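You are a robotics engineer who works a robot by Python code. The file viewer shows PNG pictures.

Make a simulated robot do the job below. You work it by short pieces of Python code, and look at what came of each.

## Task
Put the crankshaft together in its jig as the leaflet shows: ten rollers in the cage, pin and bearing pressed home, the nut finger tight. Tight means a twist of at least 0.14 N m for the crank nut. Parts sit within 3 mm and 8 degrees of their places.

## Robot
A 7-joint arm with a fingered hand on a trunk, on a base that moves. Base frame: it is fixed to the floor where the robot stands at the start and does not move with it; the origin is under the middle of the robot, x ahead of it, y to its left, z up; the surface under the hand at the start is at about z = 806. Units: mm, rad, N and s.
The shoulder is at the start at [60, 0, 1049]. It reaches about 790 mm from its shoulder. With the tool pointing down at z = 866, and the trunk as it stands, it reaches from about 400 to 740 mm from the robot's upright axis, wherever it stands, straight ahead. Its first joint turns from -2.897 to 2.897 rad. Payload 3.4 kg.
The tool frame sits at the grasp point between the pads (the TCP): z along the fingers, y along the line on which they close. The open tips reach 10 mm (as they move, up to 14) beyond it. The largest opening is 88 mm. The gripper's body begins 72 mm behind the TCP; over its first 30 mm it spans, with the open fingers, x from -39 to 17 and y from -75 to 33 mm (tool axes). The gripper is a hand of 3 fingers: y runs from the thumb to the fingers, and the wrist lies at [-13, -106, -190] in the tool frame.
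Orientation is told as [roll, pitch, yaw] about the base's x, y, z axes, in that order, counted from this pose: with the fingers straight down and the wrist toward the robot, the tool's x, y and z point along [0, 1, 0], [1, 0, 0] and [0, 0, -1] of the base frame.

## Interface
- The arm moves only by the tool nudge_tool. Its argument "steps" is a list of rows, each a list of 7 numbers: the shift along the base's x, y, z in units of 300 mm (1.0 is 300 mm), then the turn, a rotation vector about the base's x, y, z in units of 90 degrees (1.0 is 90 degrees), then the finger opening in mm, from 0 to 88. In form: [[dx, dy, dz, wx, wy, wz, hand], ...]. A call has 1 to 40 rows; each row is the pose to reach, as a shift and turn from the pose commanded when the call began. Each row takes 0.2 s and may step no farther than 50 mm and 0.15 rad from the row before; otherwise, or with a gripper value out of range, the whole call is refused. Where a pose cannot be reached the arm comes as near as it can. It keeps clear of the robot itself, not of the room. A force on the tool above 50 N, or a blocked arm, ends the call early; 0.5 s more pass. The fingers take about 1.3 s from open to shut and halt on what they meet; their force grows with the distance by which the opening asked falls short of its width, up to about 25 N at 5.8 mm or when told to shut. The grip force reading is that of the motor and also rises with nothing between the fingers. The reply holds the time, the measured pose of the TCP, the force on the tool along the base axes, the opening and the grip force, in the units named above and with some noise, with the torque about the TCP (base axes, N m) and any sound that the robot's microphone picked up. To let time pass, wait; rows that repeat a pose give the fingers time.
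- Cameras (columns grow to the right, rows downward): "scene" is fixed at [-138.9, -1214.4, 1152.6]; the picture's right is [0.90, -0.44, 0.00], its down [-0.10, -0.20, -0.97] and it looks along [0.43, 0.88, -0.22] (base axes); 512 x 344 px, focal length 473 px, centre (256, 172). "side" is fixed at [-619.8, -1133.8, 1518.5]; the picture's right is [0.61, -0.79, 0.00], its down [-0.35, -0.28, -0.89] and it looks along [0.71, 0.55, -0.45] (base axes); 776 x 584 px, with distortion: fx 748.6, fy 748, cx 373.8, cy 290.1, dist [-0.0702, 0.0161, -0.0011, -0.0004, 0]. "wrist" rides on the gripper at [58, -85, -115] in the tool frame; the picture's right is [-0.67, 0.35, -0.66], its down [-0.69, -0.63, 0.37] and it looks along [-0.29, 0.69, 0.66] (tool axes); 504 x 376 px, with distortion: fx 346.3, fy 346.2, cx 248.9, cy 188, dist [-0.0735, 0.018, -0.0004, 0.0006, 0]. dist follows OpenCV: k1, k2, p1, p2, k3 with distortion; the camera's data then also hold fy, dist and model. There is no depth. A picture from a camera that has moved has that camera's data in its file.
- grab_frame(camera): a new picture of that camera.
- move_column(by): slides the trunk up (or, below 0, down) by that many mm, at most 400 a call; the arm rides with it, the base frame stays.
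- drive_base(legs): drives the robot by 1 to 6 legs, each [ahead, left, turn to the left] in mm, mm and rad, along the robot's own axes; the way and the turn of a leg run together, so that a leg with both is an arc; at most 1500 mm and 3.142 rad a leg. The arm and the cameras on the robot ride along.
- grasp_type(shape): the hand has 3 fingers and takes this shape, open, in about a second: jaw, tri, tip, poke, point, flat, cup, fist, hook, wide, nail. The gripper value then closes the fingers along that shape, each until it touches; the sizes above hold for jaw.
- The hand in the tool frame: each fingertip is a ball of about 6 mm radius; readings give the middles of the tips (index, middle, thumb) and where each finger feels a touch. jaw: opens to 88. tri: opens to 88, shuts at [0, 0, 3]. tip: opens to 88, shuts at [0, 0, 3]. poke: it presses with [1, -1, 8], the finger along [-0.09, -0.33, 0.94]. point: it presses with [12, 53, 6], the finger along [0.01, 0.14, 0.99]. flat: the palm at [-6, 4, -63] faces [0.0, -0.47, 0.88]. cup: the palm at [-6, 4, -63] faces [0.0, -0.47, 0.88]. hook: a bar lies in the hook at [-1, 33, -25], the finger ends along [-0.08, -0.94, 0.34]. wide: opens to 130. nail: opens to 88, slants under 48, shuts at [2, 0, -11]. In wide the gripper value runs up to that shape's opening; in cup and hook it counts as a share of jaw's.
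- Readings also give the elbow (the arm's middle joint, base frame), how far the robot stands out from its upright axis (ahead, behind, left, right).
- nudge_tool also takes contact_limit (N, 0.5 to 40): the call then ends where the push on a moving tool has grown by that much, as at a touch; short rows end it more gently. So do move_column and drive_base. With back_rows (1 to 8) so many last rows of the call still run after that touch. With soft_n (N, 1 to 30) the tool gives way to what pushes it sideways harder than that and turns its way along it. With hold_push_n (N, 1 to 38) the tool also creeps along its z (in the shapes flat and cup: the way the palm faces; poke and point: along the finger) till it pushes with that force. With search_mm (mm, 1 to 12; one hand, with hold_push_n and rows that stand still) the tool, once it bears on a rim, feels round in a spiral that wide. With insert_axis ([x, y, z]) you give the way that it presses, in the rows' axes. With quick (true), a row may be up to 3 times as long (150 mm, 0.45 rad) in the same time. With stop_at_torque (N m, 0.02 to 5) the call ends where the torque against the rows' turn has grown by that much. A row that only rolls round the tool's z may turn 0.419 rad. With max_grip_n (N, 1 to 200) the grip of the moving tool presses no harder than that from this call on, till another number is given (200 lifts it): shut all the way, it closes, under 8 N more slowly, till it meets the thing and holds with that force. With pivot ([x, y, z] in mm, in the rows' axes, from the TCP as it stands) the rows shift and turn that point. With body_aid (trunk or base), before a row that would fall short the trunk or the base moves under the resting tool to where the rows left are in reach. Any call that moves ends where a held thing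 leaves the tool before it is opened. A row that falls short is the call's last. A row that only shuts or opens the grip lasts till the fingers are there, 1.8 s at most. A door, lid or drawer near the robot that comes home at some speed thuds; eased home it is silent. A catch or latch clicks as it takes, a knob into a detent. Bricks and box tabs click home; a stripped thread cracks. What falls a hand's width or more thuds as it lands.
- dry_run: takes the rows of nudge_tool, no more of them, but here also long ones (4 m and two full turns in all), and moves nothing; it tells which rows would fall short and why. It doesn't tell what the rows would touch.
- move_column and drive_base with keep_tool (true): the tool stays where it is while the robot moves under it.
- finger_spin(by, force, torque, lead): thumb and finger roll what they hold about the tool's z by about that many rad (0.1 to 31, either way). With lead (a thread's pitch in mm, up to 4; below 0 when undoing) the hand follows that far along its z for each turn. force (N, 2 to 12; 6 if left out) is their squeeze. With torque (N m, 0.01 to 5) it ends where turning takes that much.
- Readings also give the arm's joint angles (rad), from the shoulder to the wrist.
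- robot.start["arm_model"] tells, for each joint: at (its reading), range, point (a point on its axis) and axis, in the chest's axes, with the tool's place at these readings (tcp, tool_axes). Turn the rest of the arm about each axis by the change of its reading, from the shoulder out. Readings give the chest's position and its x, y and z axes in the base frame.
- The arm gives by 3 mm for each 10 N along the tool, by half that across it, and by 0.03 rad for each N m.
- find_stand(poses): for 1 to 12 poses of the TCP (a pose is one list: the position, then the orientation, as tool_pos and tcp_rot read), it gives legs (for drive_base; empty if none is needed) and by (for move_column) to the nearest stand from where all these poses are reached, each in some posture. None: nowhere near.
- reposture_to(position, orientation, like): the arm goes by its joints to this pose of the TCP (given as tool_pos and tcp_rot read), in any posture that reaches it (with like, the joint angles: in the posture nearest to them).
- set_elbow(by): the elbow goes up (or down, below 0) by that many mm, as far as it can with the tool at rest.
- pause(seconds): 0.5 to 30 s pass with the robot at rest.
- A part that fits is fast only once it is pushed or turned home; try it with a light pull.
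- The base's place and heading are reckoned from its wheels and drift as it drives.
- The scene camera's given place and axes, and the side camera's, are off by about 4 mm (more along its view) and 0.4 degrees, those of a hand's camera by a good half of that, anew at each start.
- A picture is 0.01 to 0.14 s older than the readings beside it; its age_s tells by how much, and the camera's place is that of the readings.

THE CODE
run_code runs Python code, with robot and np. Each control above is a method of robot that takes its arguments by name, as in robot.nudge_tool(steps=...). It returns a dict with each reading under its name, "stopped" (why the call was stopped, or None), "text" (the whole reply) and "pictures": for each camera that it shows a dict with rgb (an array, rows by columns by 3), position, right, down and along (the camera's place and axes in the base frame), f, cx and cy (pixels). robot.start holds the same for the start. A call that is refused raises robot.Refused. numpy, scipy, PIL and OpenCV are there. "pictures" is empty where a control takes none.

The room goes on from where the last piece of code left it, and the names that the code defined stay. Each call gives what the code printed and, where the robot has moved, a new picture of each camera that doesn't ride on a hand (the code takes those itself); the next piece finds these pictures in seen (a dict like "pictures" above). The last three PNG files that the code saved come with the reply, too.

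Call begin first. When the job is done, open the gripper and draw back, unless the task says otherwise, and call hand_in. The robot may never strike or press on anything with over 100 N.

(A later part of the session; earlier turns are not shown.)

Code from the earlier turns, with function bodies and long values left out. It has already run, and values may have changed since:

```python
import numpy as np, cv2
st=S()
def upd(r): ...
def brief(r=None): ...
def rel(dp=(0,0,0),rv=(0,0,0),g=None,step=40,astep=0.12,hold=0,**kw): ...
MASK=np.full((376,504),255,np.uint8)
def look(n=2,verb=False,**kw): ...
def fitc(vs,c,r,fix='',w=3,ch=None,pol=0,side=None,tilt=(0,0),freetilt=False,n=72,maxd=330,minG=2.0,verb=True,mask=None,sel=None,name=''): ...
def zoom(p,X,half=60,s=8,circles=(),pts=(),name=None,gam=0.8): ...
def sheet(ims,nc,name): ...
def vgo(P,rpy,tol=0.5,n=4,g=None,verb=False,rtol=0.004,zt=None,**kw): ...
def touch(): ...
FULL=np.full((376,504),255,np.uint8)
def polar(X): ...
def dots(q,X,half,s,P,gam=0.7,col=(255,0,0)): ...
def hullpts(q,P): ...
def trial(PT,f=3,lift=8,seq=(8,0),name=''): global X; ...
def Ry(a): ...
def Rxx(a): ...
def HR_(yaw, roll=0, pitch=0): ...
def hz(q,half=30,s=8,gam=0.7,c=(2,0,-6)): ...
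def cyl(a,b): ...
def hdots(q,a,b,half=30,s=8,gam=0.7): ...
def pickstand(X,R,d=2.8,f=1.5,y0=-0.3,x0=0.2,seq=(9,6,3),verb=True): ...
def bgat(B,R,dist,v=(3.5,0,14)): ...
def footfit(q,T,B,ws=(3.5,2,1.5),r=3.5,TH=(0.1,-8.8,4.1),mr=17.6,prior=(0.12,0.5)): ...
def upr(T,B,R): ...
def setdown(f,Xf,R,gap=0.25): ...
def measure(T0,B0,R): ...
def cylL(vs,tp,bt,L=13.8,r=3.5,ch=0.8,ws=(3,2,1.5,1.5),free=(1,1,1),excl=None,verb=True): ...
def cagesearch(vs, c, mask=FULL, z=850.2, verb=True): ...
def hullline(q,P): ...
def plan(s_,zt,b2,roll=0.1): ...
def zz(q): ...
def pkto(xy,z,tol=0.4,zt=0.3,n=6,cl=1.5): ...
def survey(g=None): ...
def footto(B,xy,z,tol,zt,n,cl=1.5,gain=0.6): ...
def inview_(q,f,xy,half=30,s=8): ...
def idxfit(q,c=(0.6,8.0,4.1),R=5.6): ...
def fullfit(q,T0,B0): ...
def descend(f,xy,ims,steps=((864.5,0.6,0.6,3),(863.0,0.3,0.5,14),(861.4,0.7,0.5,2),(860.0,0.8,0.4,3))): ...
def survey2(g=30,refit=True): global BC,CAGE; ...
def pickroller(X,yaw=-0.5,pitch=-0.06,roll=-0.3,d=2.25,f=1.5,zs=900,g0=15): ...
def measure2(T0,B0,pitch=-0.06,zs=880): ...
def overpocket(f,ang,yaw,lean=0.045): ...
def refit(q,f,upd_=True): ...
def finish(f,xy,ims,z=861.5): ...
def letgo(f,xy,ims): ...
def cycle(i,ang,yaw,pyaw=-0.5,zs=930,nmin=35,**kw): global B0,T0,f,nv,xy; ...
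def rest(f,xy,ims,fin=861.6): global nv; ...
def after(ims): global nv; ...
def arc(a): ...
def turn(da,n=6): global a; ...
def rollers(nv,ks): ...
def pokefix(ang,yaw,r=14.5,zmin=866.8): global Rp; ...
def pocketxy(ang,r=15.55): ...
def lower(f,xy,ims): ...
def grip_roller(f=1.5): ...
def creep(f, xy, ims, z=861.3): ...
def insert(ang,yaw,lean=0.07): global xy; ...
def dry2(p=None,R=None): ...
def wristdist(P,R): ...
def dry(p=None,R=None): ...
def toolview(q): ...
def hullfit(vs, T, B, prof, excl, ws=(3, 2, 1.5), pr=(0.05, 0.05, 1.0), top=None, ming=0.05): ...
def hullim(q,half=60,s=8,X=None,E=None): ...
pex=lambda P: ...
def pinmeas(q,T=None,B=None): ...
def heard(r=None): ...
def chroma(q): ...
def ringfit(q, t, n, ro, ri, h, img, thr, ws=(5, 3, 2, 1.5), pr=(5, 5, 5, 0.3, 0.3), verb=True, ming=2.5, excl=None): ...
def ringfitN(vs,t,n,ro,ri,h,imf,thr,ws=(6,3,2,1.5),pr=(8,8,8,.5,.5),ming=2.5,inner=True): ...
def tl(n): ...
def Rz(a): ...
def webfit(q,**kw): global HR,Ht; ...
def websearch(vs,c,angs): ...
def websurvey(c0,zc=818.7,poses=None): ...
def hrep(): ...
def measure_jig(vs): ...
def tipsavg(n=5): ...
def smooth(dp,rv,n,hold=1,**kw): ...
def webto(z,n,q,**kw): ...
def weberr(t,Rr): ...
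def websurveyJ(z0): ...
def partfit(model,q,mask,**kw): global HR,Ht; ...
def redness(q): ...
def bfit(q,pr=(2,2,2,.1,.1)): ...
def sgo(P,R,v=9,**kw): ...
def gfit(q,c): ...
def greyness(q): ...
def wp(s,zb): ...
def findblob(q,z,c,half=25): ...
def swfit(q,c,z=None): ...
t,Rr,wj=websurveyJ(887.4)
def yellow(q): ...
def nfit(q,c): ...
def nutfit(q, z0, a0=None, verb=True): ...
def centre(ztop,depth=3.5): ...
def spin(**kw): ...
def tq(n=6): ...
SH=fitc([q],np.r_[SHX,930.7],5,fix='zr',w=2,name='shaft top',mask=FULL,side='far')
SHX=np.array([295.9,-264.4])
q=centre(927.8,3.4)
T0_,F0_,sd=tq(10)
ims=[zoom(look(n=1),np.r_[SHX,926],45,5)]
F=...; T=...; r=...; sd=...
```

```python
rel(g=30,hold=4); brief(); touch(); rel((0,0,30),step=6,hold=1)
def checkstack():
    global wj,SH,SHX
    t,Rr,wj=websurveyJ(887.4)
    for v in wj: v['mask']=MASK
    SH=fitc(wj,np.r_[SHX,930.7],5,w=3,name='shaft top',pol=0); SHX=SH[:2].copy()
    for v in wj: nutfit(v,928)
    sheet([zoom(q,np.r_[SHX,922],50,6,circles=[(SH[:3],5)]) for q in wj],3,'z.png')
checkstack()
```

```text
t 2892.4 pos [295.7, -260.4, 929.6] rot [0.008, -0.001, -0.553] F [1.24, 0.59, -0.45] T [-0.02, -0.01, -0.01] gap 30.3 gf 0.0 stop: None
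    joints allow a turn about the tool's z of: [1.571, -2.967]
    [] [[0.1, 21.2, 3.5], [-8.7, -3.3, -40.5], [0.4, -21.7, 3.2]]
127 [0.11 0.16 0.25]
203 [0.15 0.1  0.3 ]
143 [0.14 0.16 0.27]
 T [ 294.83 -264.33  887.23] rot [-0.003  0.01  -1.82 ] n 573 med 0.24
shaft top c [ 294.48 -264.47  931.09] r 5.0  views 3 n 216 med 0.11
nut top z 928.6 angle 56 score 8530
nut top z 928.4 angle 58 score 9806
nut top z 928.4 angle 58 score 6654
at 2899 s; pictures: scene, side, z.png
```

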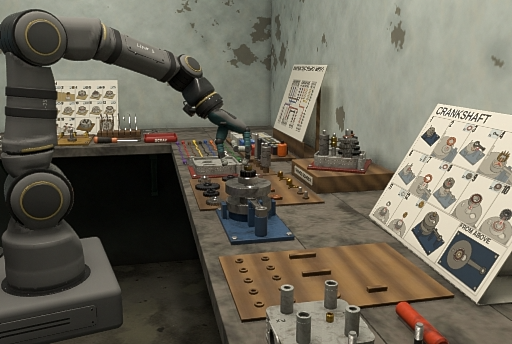

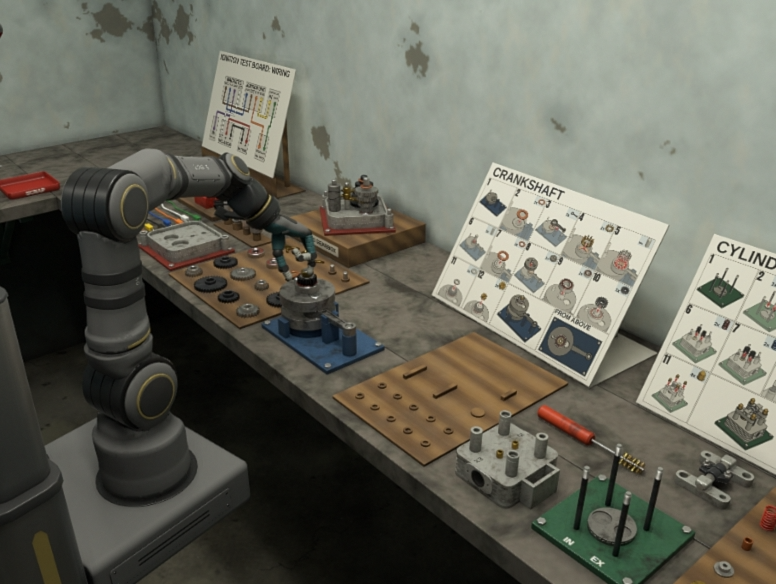

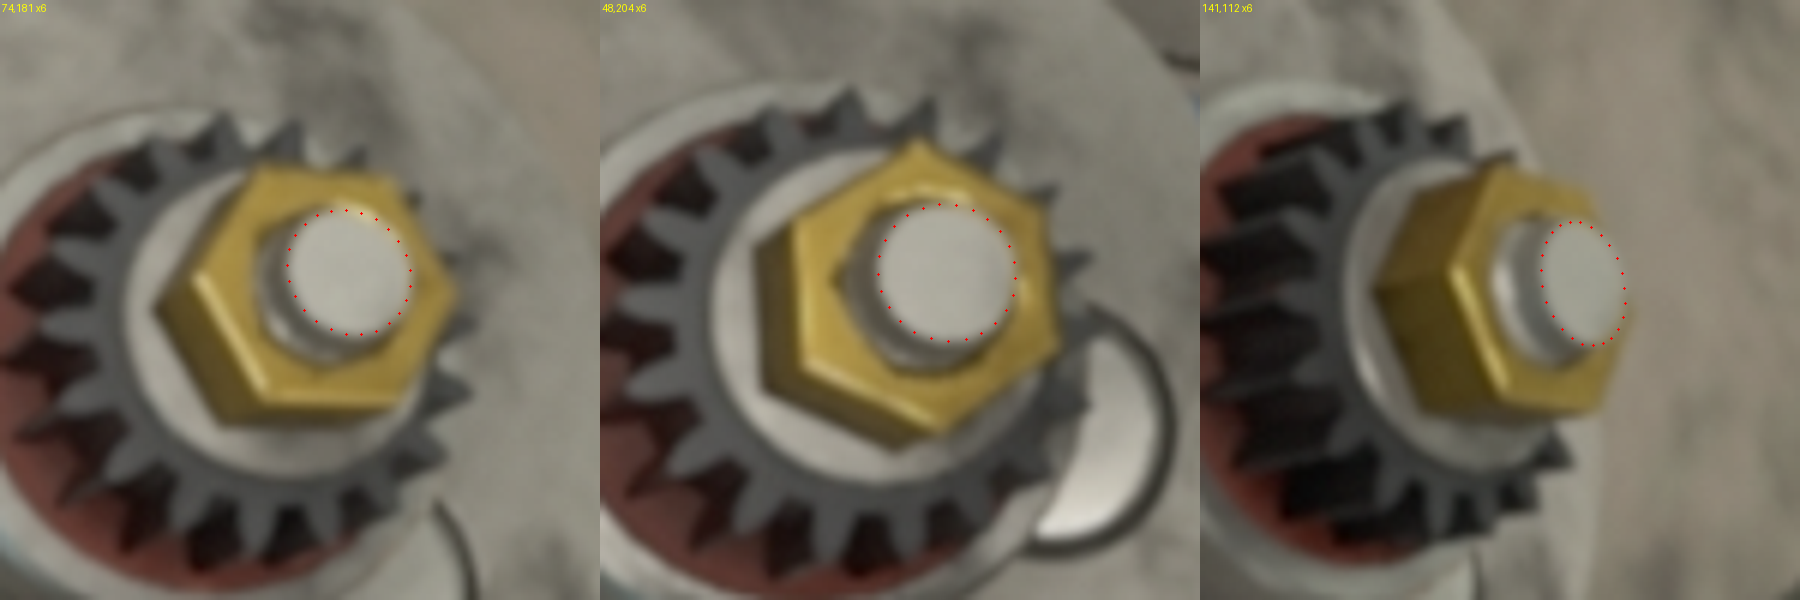

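```python
R=HR_(np.radians(-32.5-10),0,0)
sgo(np.r_[SHX,955],R,v=12); rel(g=27,hold=1,max_grip_n=200)
q=vgo(np.r_[SHX,942],R,tol=0.8,n=2,rtol=0.008,step=6)
q=centre(927.9,3.2); nutfit(q,928)
r=spin(by=2.0,force=12,lead=0.3,torque=0.16)
q=look(n=2); print(q['P']); z2,a2=nutfit(q,928); zoom(q,np.r_[SHX,926],45,8,circles=[(np.r_[SHX,930.7],5)],name='z.png'); touch()
```

```text
at [ 295.03 -264.84  941.92] rpy [-0.007  0.002 -0.744] err [-0.55  0.37  0.08] n 201 sd [0.1  0.09 0.27]
centre [-0.58  0.42  1.09] None
nut top z 928.6 angle 56 score 8709
2928.4 [301.7, -261.8, 926.4] [0.001, 0.006, -1.585] [-0.3, -1.0, 2.1] [-0.07, -0.01, 0.06] 24.0 ['mean force: [1.32, -1.18, 1.61]', 'touch: [[-4.4, 20.2, 9.3], -, -]', 'fingers rolled: 2.007', 'strokes: 4']
[ 302.873 -262.29   925.644]
nut top z 927.2 angle 48 score 5475
    ['touch: [[-4.4, 20.2, 9.3], -, -]'] [[0.2, 18.9, 2.7], [-7.1, -4.3, -40.4], [-0.2, -18.7, 2.8]]
at 2928 s; pictures: scene, side, z.png
```

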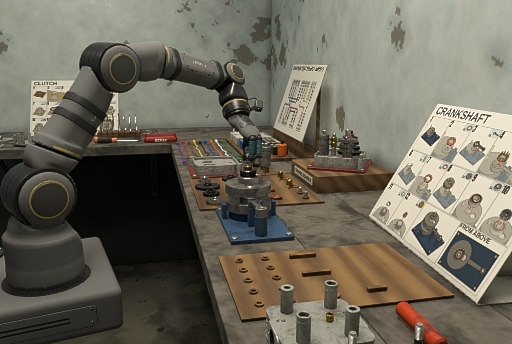

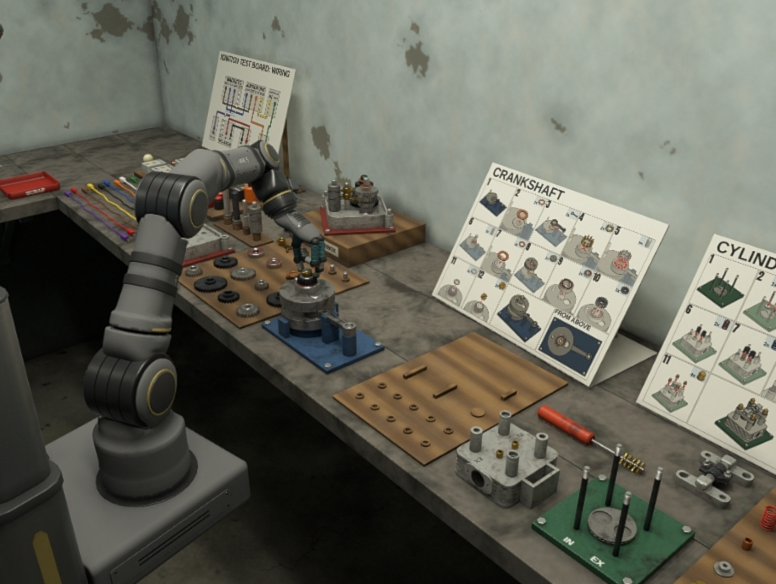

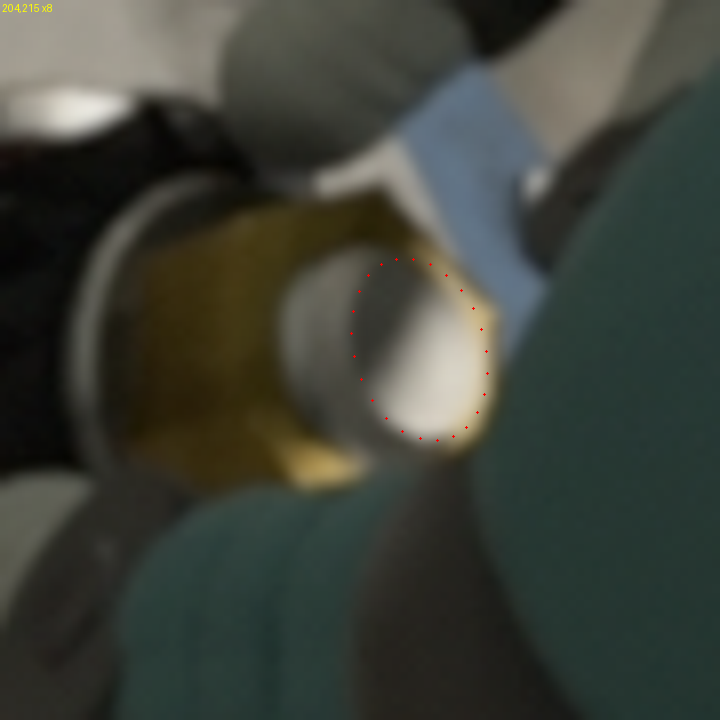

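```python
rel((0,0,2),g=32,step=1,hold=3); brief(); rel((0,0,32),step=6,hold=1)
sgo([292,-285,965],HR_(-0.5,0,0),v=15); checkstack(); print(st.r['elbow'])
```

```text
t 2929.6 pos [302.6, -262.2, 929.0] rot [0.001, 0.006, -1.585] F [0.24, -0.18, -0.19] T [0.01, 0.0, -0.01] gap 32.2 gf 0.1 stop: None
    joints allow a turn about the tool's z of: [0.524, -3.84]
120 [0.11 0.16 0.24]
211 [0.14 0.09 0.27]
146 [0.12 0.13 0.23]
 T [ 294.8  -264.07  887.  ] rot [-0.001  0.014 -1.81 ] n 558 med 0.27
shaft top c [ 294.71 -264.47  930.52] r 4.97  views 3 n 212 med 0.2
nut top z 928.0 angle 52 score 8454
nut top z 928.0 angle 52 score 9797
nut top z 927.8 angle 52 score 6637
[-122.0, -318.7, 1194.3]
at 2941 s; pictures: scene, side, z.png
```

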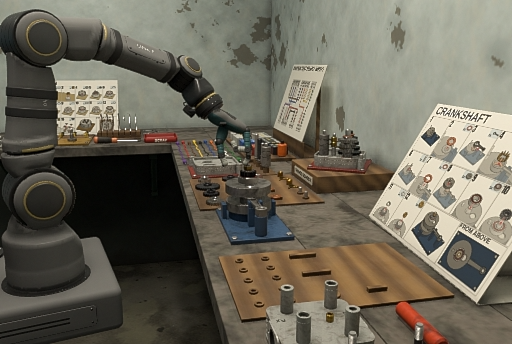

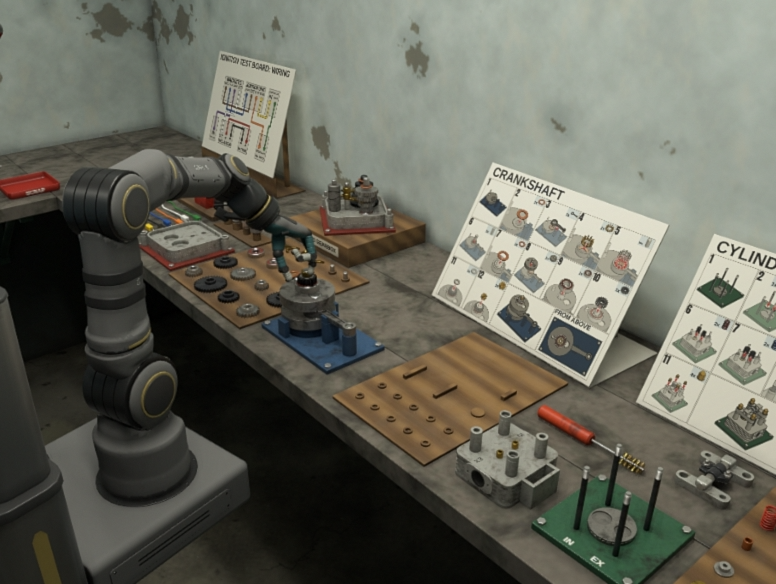

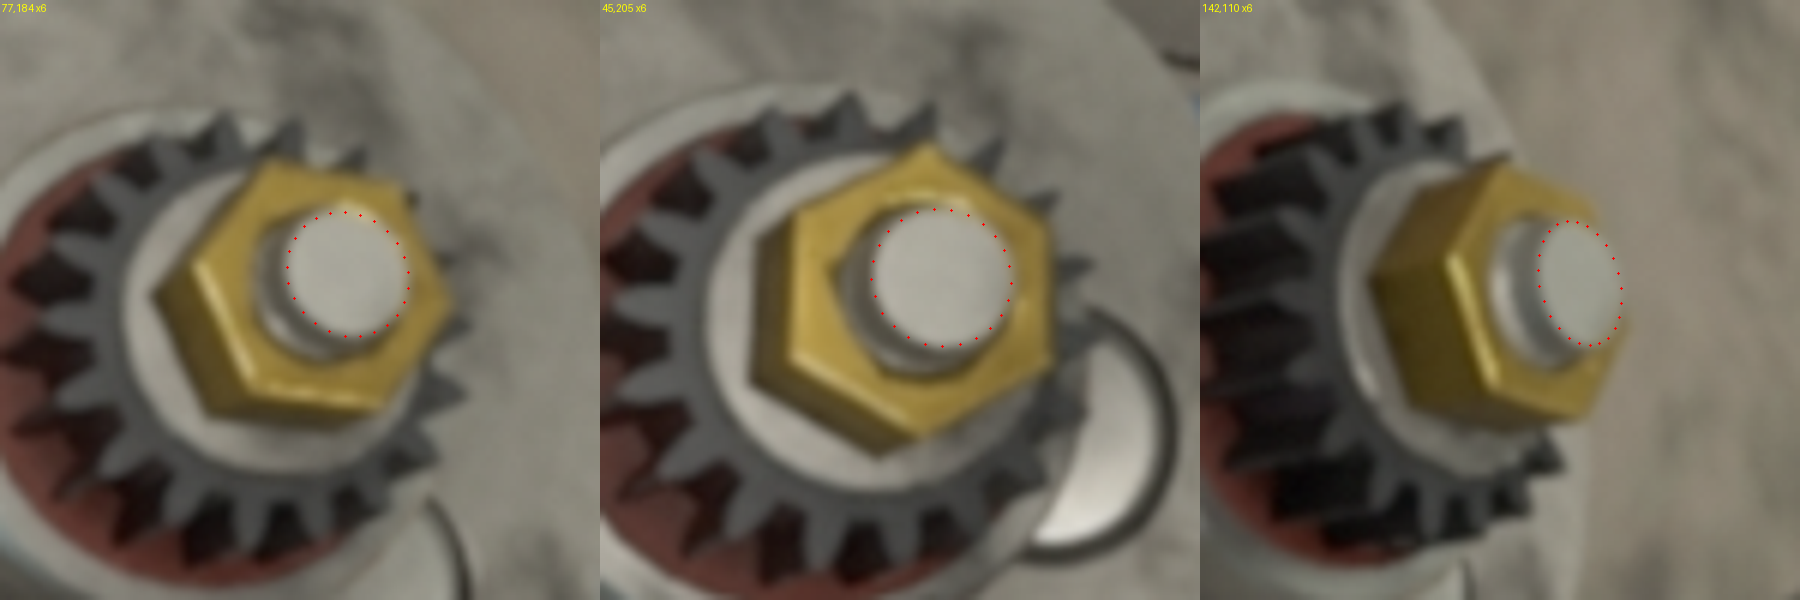

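```python
def twist(yaw0,F,steps,da=-0.1,depth=3.3,stopT=0.19,g=10):
    R=HR_(yaw0,0,0)
    sgo(np.r_[SHX,950],R,v=10); rel(g=27,hold=1)
    q=vgo(np.r_[SHX,940],R,tol=0.8,n=2,rtol=0.008,step=6)
    q=centre(927.8,depth); nutfit(q,928); T0_,F0_,sd=tq(8); print('zero',T0_.round(3),F0_.round(2)); touch()
    rel(g=21,hold=1,max_grip_n=F); r=rel(g=g,hold=3); T,Fo,sd=tq(4); print('grip',(T-T0_).round(3),(Fo-F0_).round(1),st.r['grip_force'],st.r['finger_gap']); touch()
    ims=[zoom(look(n=1),np.r_[SHX,926],45,4)]
    for i in range(steps):
        r=rel((0,0,0),(0,0,da),astep=0.035,hold=1); T,Fo,sd=tq(4); q=look(n=1); dF=Fo-F0_; ro=q['P'][:2]-SHX; Ts=T[2]-T0_[2]+(ro[0]*dF[1]-ro[1]*dF[0])/1000
        print(i,r['tcp_rot'][2],'Tz %.3f about shaft %.3f'%(T[2]-T0_[2],Ts),dF.round(1),ro.round(1),st.r['grip_force'],st.r['finger_gap'],st.r['fingertips'][0],st.r['fingertips'][2],r['stopped'],heard(r))
        ims.append(zoom(q,np.r_[SHX,926],45,4))
        if Ts>stopT or r['stopped'] or st.r['finger_gap']<12 or np.linalg.norm(dF)>7: break
    sheet(ims,5,'z.png'); return T0_,F0_
T0_,F0_=twist(np.radians(22),8,9)
```

```text
at [ 294.3  -264.46  940.65] rpy [-0.    -0.003  0.382] err [ 0.41 -0.   -0.65] n 66 sd [0.15 0.17 0.27]
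centre [0.   0.15 0.01] None
nut top z 928.6 angle 52 score 8042
zero [-0.    -0.001 -0.008] [-0.09  0.01 -0.15]
    [] [[0.8, 19.7, 2.6], [-6.4, -3.7, -39.9], [0.4, -19.9, 2.9]]
grip [0.003 0.001 0.   ] [1.3 0.2 0. ] 7.7 15.1
    ['touch: [[0.8, 9.4, 4.0], -, [0.4, -9.9, 2.3]]'] [[1.3, 12.0, 3.2], [-7.1, -1.5, -48.0], [-0.2, -13.8, 2.8]]
0 0.286 Tz 0.038 about shaft 0.037 [1.9 2.  0.8] [-0.4 -0. ] 8.2 15.3 [1.3, 12.0, 3.2] [-0.9, -13.5, 1.6] None []
1 0.191 Tz 0.105 about shaft 0.104 [1.1 1.4 0.6] [-0.1  0.5] 8.0 15.9 [0.2, 12.6, 3.1] [-0.3, -14.4, 1.9] None []
2 0.086 Tz 0.020 about shaft 0.020 [ 1.2 -0.7  1.4] [ 0.1 -0.1] 7.5 14.0 [0.1, 11.7, 2.9] [-0.1, -12.1, 2.1] None []
3 -0.016 Tz 0.130 about shaft 0.130 [1.7 1.7 0.8] [-0.1 -0.3] 8.3 14.5 [-0.2, 11.6, 2.3] [-0.1, -12.1, 2.1] None []
4 -0.117 Tz 0.025 about shaft 0.025 [1.1 3.4 1.2] [0.6 2.1] 7.7 14.0 [0.0, 12.2, 3.2] [3.5, -12.1, 2.2] None []
5 -0.22 Tz 0.030 about shaft 0.030 [3.1 7.5 0.8] [0.6 1.5] 8.2 13.4 [1.3, 10.0, 2.7] [2.0, -11.5, 2.3] None []
at 2971 s; pictures: scene, side, z.png
```

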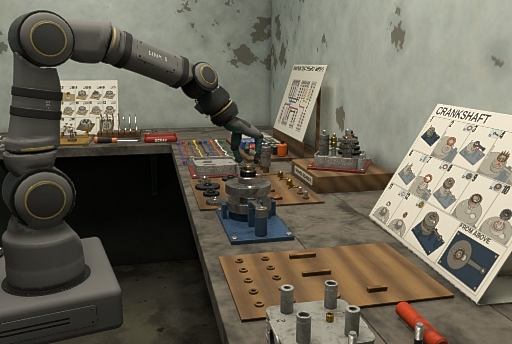

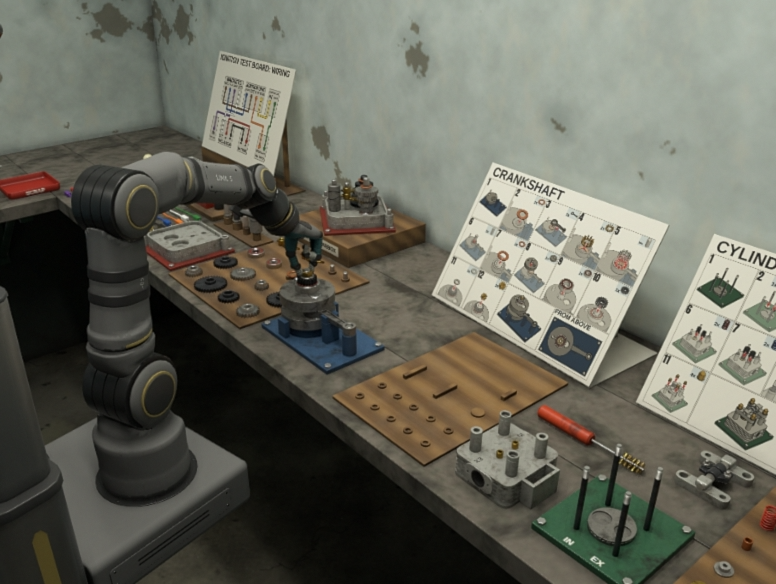

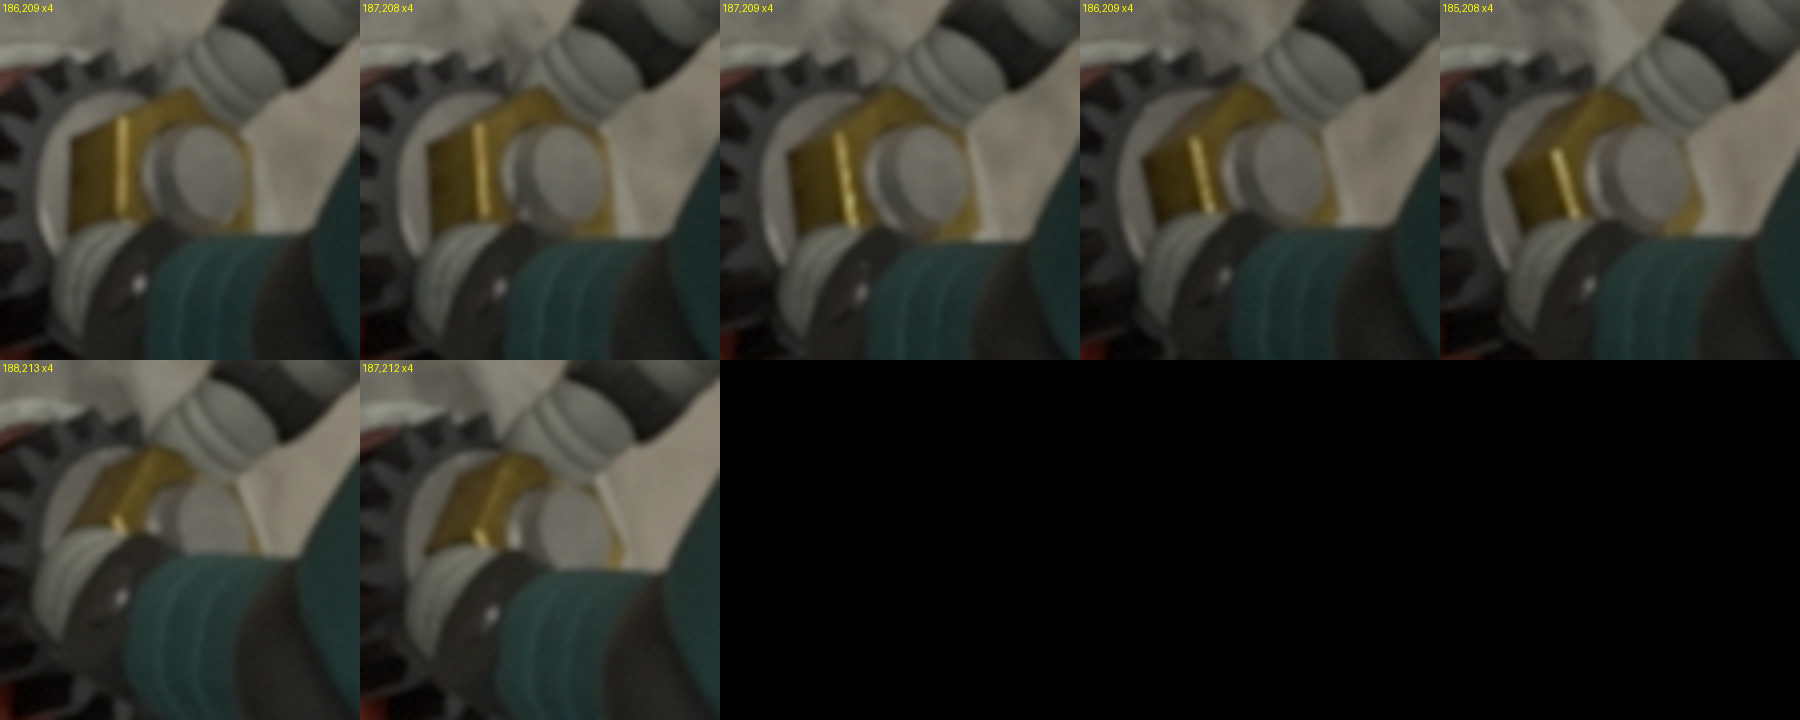

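```python
rel(g=30,hold=4); rel((0,0,30),step=6,hold=1); sgo([292,-285,965],HR_(-0.3,0,0),v=15); checkstack()
```

```text
132 [0.1  0.13 0.23]
209 [0.14 0.09 0.28]
138 [0.12 0.12 0.22]
 T [ 294.95 -264.33  887.02] rot [-0.002  0.011 -1.827] n 582 med 0.24
shaft top c [ 294.87 -264.79  930.55] r 5.01  views 3 n 212 med 0.2
nut top z 928.2 angle 50 score 8722
nut top z 927.4 angle 54 score 9649
nut top z 927.8 angle 54 score 6694
at 2982 s; pictures: scene, side, z.png
```

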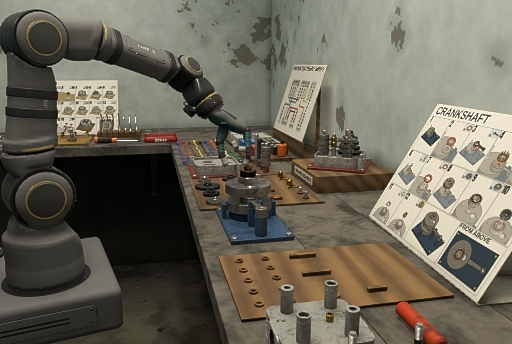

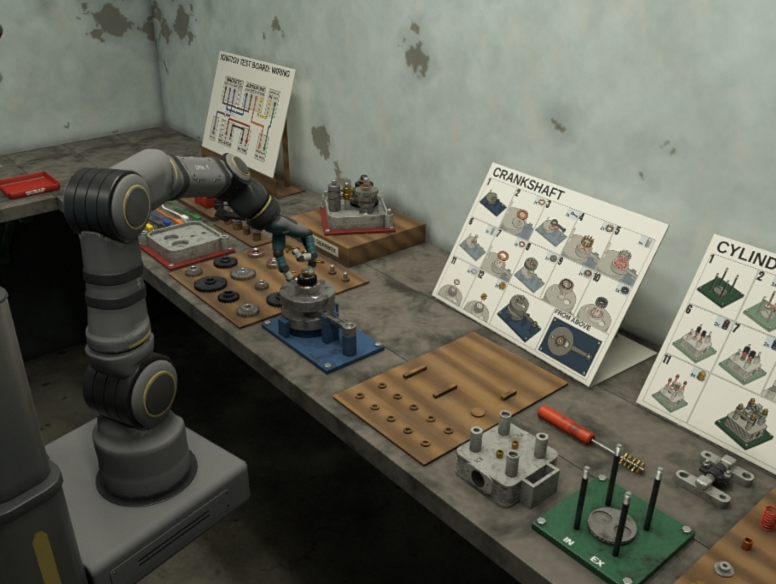

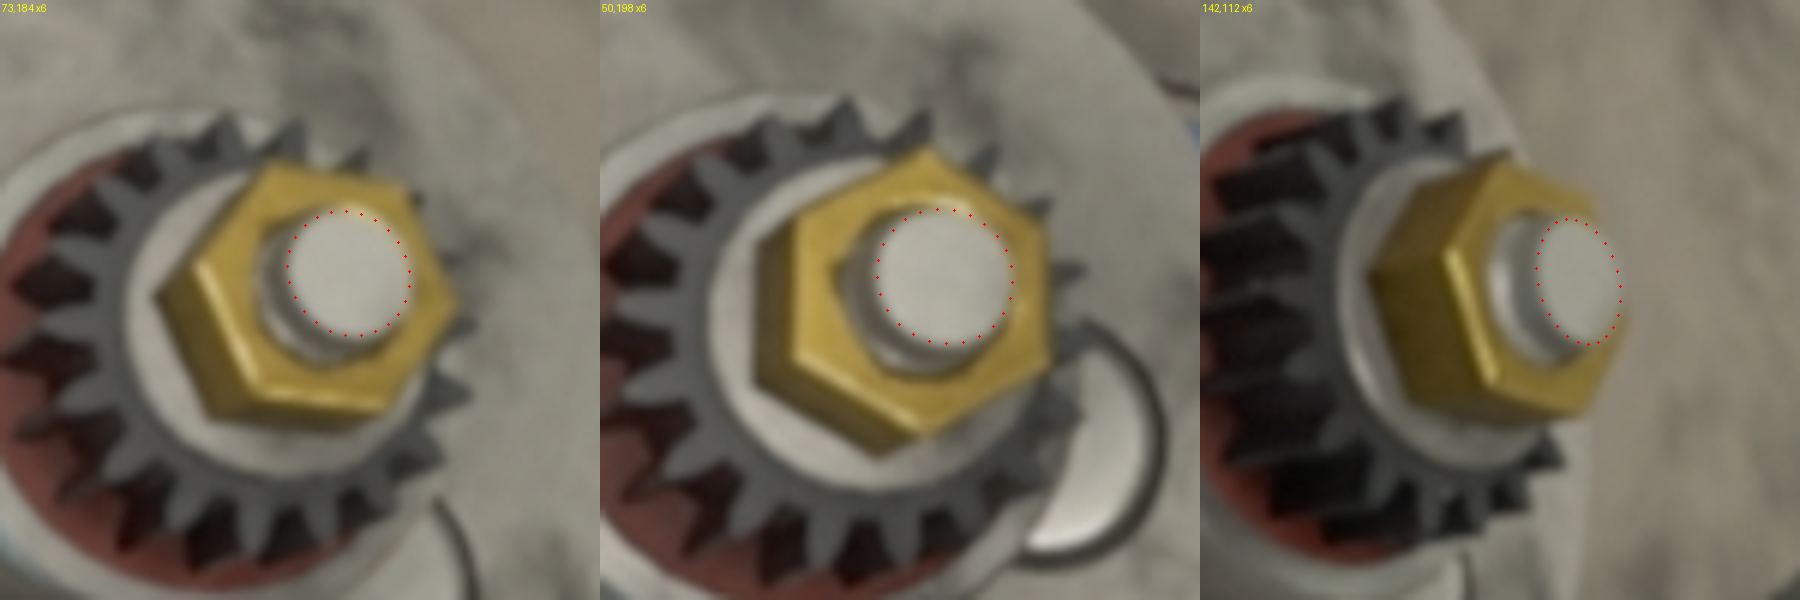

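```python
T0_,F0_=twist(np.radians(17),12,9,da=-0.05,depth=3.5,stopT=0.18)
```

```text
at [ 294.62 -265.33  940.45] rpy [-0.001  0.004  0.3  ] err [ 0.25  0.54 -0.45] n 48 sd [0.14 0.13 0.24]
centre [ 0.5  -0.19 -0.2 ] None
nut top z 928.0 angle 52 score 8175
zero [-0.004  0.022 -0.005] [0.07 0.06 0.07]
    [] [[0.6, 18.9, 4.6], [-8.1, -2.3, -39.5], [-0.3, -20.3, 2.1]]
grip [-0.001 -0.012  0.018] [ 0.7  0.1 -0.1] 11.7 15.2
    ['touch: [[0.2, 9.7, 3.2], -, [0.2, -8.7, 1.8]]'] [[0.1, 13.7, 3.4], [-7.3, -2.4, -48.8], [0.1, -13.6, 2.3]]
0 0.254 Tz 0.053 about shaft 0.051 [-0.2  2.2 -0.2] [-0.5  0.1] 11.8 15.1 [0.1, 13.7, 3.4] [0.1, -13.6, 2.3] None []
1 0.2 Tz 0.075 about shaft 0.073 [ 0.   1.9 -0.2] [-0.9  0.2] 11.4 14.4 [-0.7, 14.1, 2.3] [-0.7, -13.0, 1.8] None []
2 0.153 Tz 0.125 about shaft 0.121 [ 1.2  2.3 -0.5] [-1.5  0.4] 12.2 14.4 [-0.7, 14.1, 2.3] [-0.8, -11.9, 2.6] None []
3 0.103 Tz 0.110 about shaft 0.108 [0.3 1.5 0.3] [-1.1 -0.1] 11.6 14.1 [-0.7, 14.1, 2.3] [0.4, -12.7, 1.9] None []
4 0.054 Tz 0.117 about shaft 0.115 [1.8 1.4 0.2] [-1.4  0.2] 11.8 14.1 [-0.7, 14.1, 2.3] [1.2, -12.1, 1.8] None []
5 0.008 Tz 0.110 about shaft 0.109 [1.1 1.4 0.7] [-1.1 -0.2] 12.1 14.5 [-0.7, 14.1, 2.3] [0.6, -12.4, 1.5] None []
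6 -0.047 Tz 0.103 about shaft 0.102 [-0.4  0.5  0.1] [-0.7  0.3] 11.9 14.4 [-0.7, 14.1, 2.3] [0.3, -13.0, 2.5] None []
7 -0.099 Tz 0.122 about shaft 0.121 [ 0.2  2.3 -0.5] [-0.6  0.3] 12.1 14.4 [-0.7, 14.1, 2.3] [-1.0, -12.9, 2.2] None []
8 -0.15 Tz 0.120 about shaft 0.119 [0.4 1.2 0.5] [-0.5  0.2] 12.0 14.3 [-0.7, 14.1, 2.3] [0.4, -12.8, 1.2] None []
at 3019 s; pictures: scene, side, z.png
```

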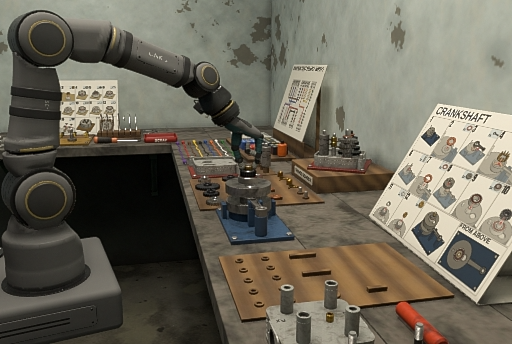

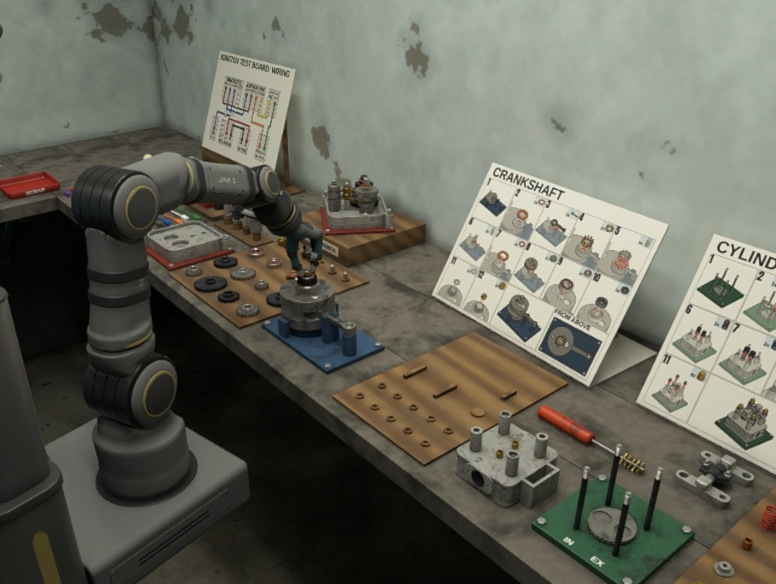

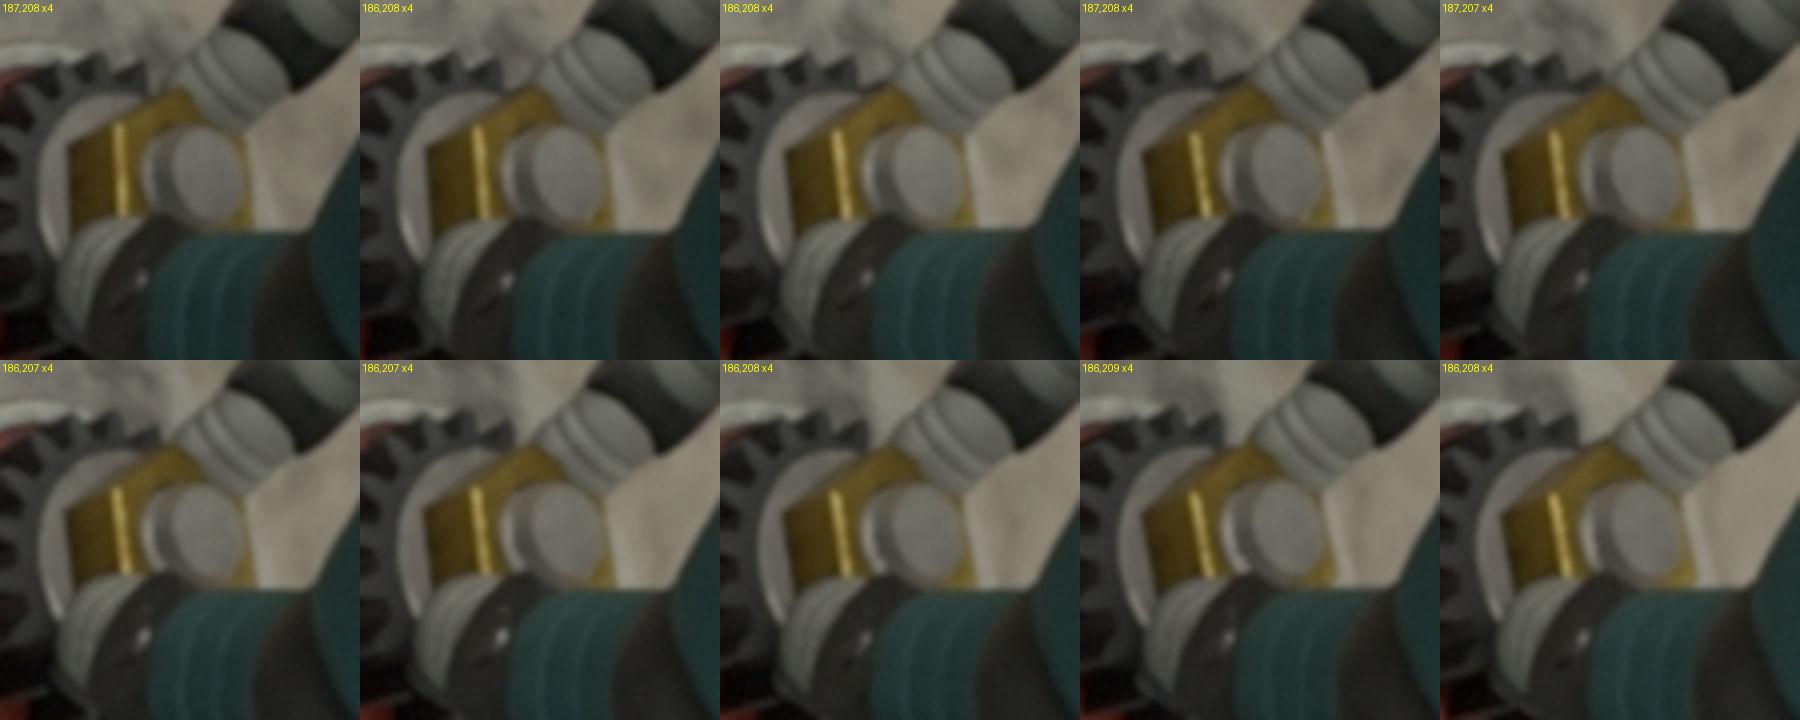

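```python
def more(steps,da=-0.07,stopT=0.19):
    ims=[]
    for i in range(steps):
        q=st.q; e=SHX-q['P'][:2]; e=0.4*e if np.linalg.norm(e)>0.7 else 0*e
        r=rel(np.r_[e,0],(0,0,da),astep=0.035,hold=1); T,Fo,sd=tq(4); q=look(n=1); dF=Fo-F0_; ro=q['P'][:2]-SHX; Ts=T[2]-T0_[2]+(ro[0]*dF[1]-ro[1]*dF[0])/1000
        print(i,r['tcp_rot'][2],'Tz %.3f about shaft %.3f'%(T[2]-T0_[2],Ts),dF.round(1),ro.round(1),round(q['P'][2],1),st.r['grip_force'],st.r['finger_gap'],st.r['fingertips'][0],st.r['fingertips'][2],r['stopped'],heard(r))
        ims.append(zoom(q,np.r_[SHX,926],45,4))
        if Ts>stopT or Ts<0.06 or r['stopped'] or st.r['finger_gap']<12 or np.linalg.norm(dF)>7: break
    sheet(ims,5,'z.png')
more(10)
```

```text
0 -0.216 Tz 0.173 about shaft 0.170 [2.3 1.6 0.2] [-1.1  0.3] 928.9 12.2 14.2 [-0.7, 14.1, 2.3] [0.4, -12.8, 1.2] None []
1 -0.282 Tz 0.195 about shaft 0.193 [0.7 2.3 0.4] [-0.6  0.4] 928.5 11.5 14.9 [-0.7, 14.1, 2.3] [-0.9, -13.1, 1.2] None []
at 3023 s; pictures: scene, side, z.png
```

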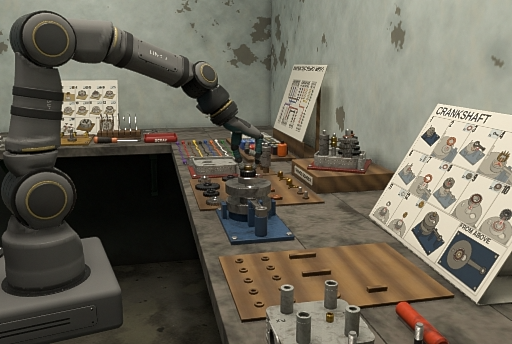

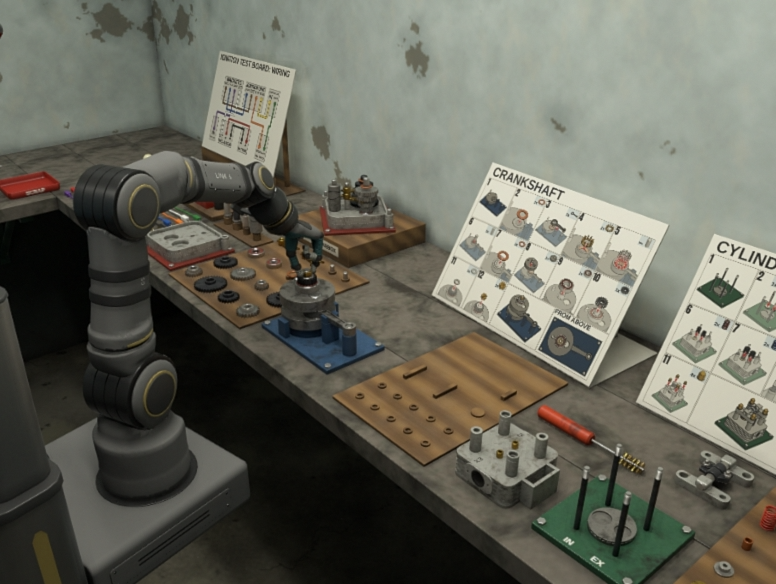

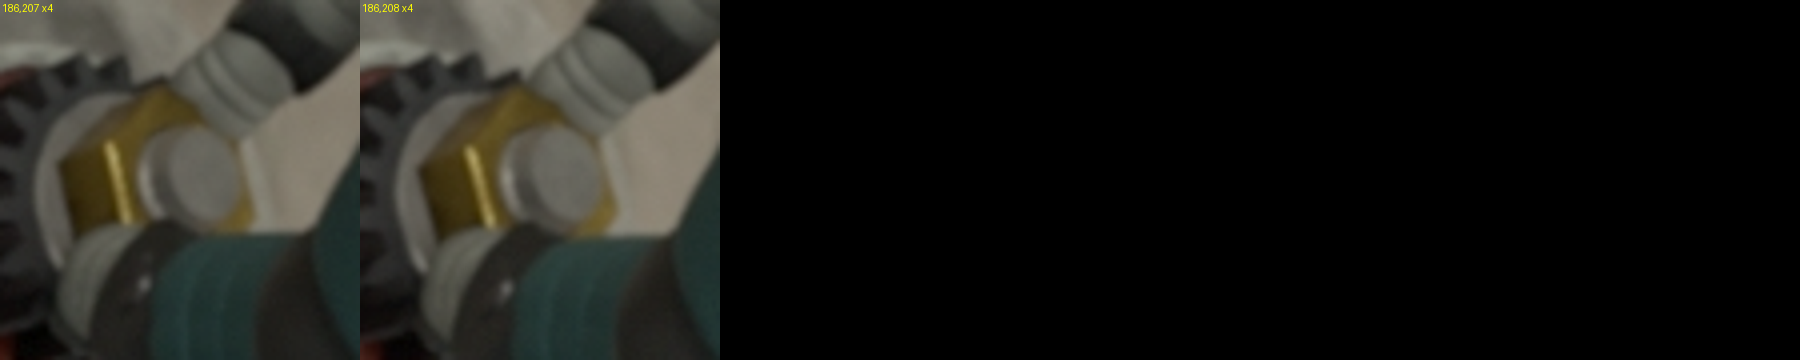

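```python
for i in range(2):
    T,Fo,sd=tq(10); print('Tz %.3f +- %.3f'%(T[2]-T0_[2],sd),(Fo-F0_).round(1),heard()); touch()
r=rel((0,0,0),(0,0,-0.03),astep=0.015,hold=1); T,Fo,sd=tq(10); print('Tz %.3f +- %.3f'%(T[2]-T0_[2],sd),(Fo-F0_).round(1),heard(r)); touch()
q=look(n=2); zoom(q,np.r_[SHX,926],45,8,name='w.png')
rel(g=30,hold=4); T,Fo,sd=tq(8); print('open: Tz %.3f'%(T[2]-T0_[2]))
rel((0,0,32),step=6,hold=1,max_grip_n=200); sgo([292,-290,965],HR_(-0.3,0,0),v=15); checkstack()
```

```text
Tz 0.200 +- 0.007 [0.9 2.  0.2] []
    ['touch: [[-1.4, 10.9, 3.3], -, [1.3, -9.3, 2.6]]'] [[-0.7, 14.1, 2.3], [-7.3, -2.4, -48.8], [0.4, -14.3, 1.6]]
Tz 0.203 +- 0.007 [ 1.2  1.3 -0.2] []
    ['touch: [[-0.5, 11.2, 3.7], -, [1.8, -10.7, 2.0]]'] [[-0.7, 14.1, 2.3], [-7.3, -2.4, -48.8], [0.4, -14.3, 1.6]]
Tz 0.204 +- 0.006 [0.2 1.8 0.5] []
    ['touch: [[-1.5, 11.1, 2.3], -, [2.3, -9.9, 1.6]]'] [[-0.7, 14.1, 2.3], [-7.3, -2.4, -48.8], [1.7, -13.1, 2.1]]
open: Tz -0.001
128 [0.1  0.14 0.23]
212 [0.15 0.1  0.28]
127 [0.12 0.12 0.23]
 T [ 295.16 -264.26  886.7 ] rot [ 0.002  0.011 -1.816] n 575 med 0.2
shaft top c [ 295.42 -265.05  929.64] r 5.03  views 3 n 216 med 0.17
nut top z 927.0 angle 32 score 9088
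nut top z 926.4 angle 32 score 9946
nut top z 926.8 angle 32 score 7032
at 3046 s; pictures: scene, side, w.png, z.png
```

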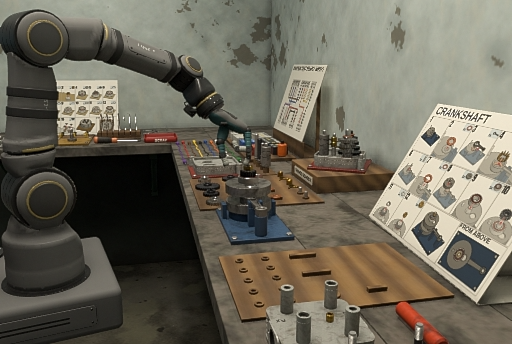

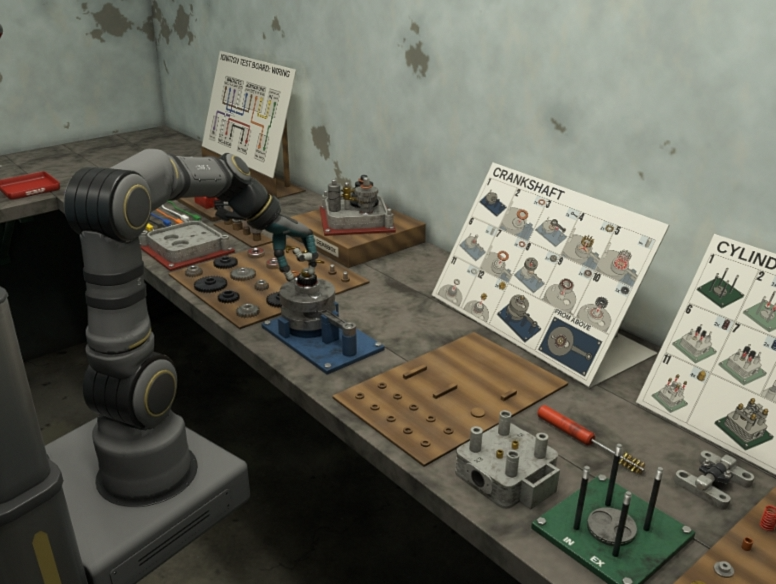

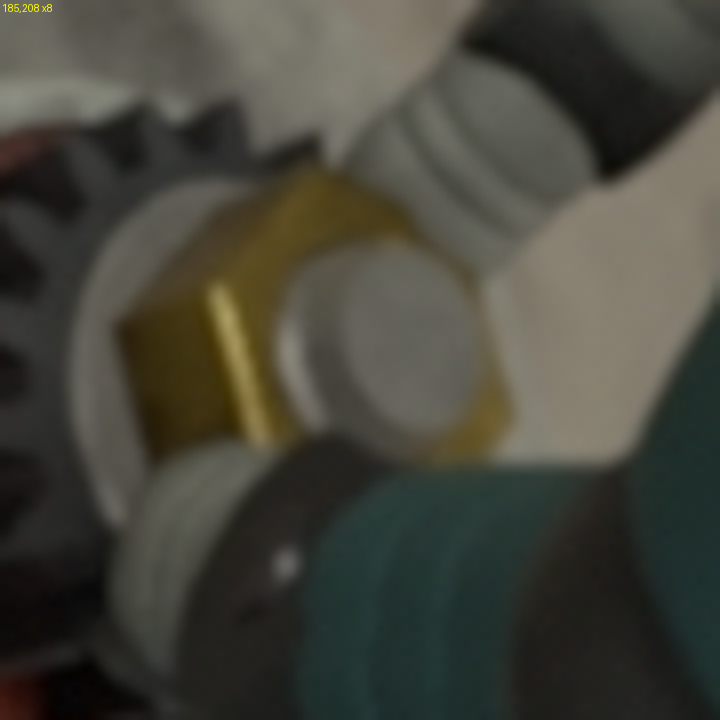

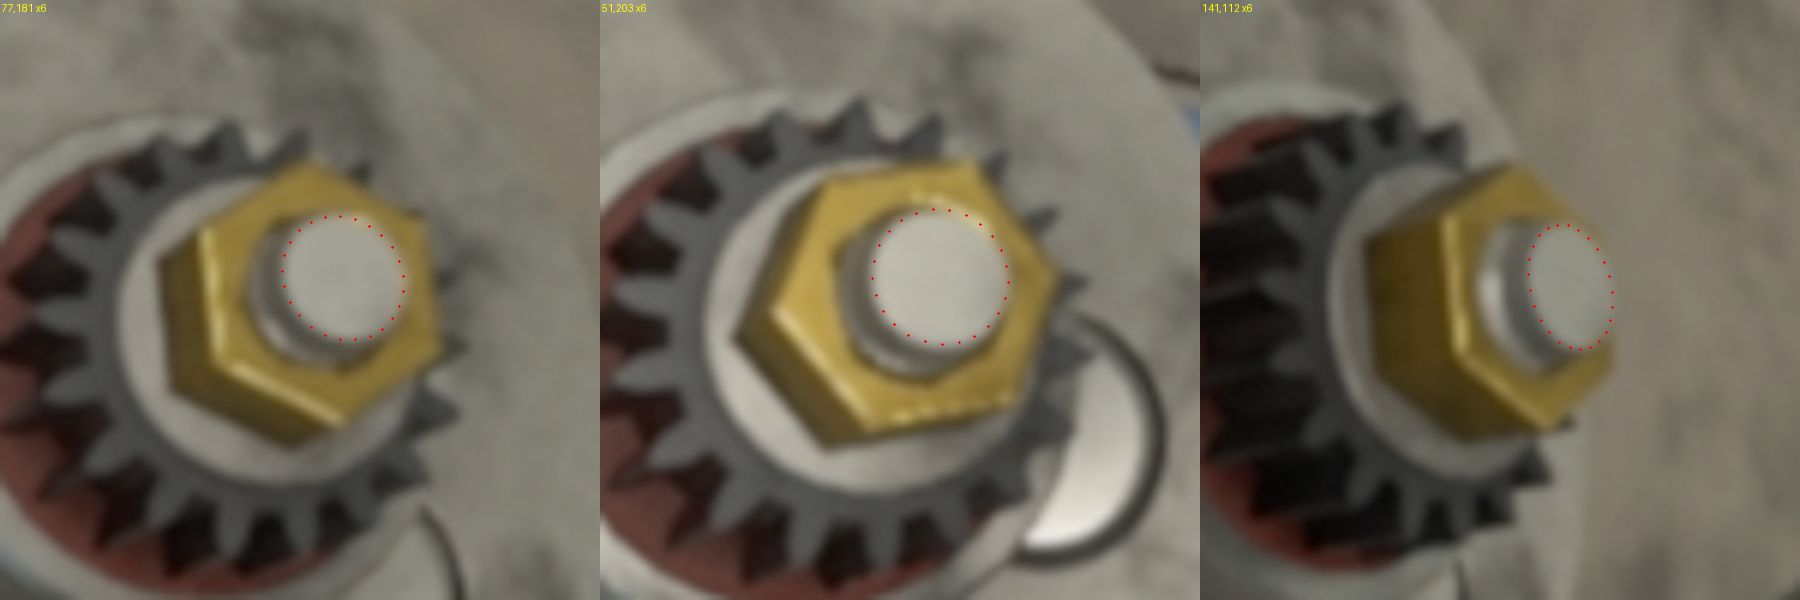

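```python
import inspect
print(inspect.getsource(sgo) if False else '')
r=sgo([245,-320,1000],HR_(-0.3,-0.15,0))
r=rel(g=60,hold=2)
print({k:st[k] for k in st if k in ('tool_pos','tcp_rot','force','opening','time')} if isinstance(st,dict) else type(st))
```

```text
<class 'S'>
at 3049 s; pictures: scene, side
```

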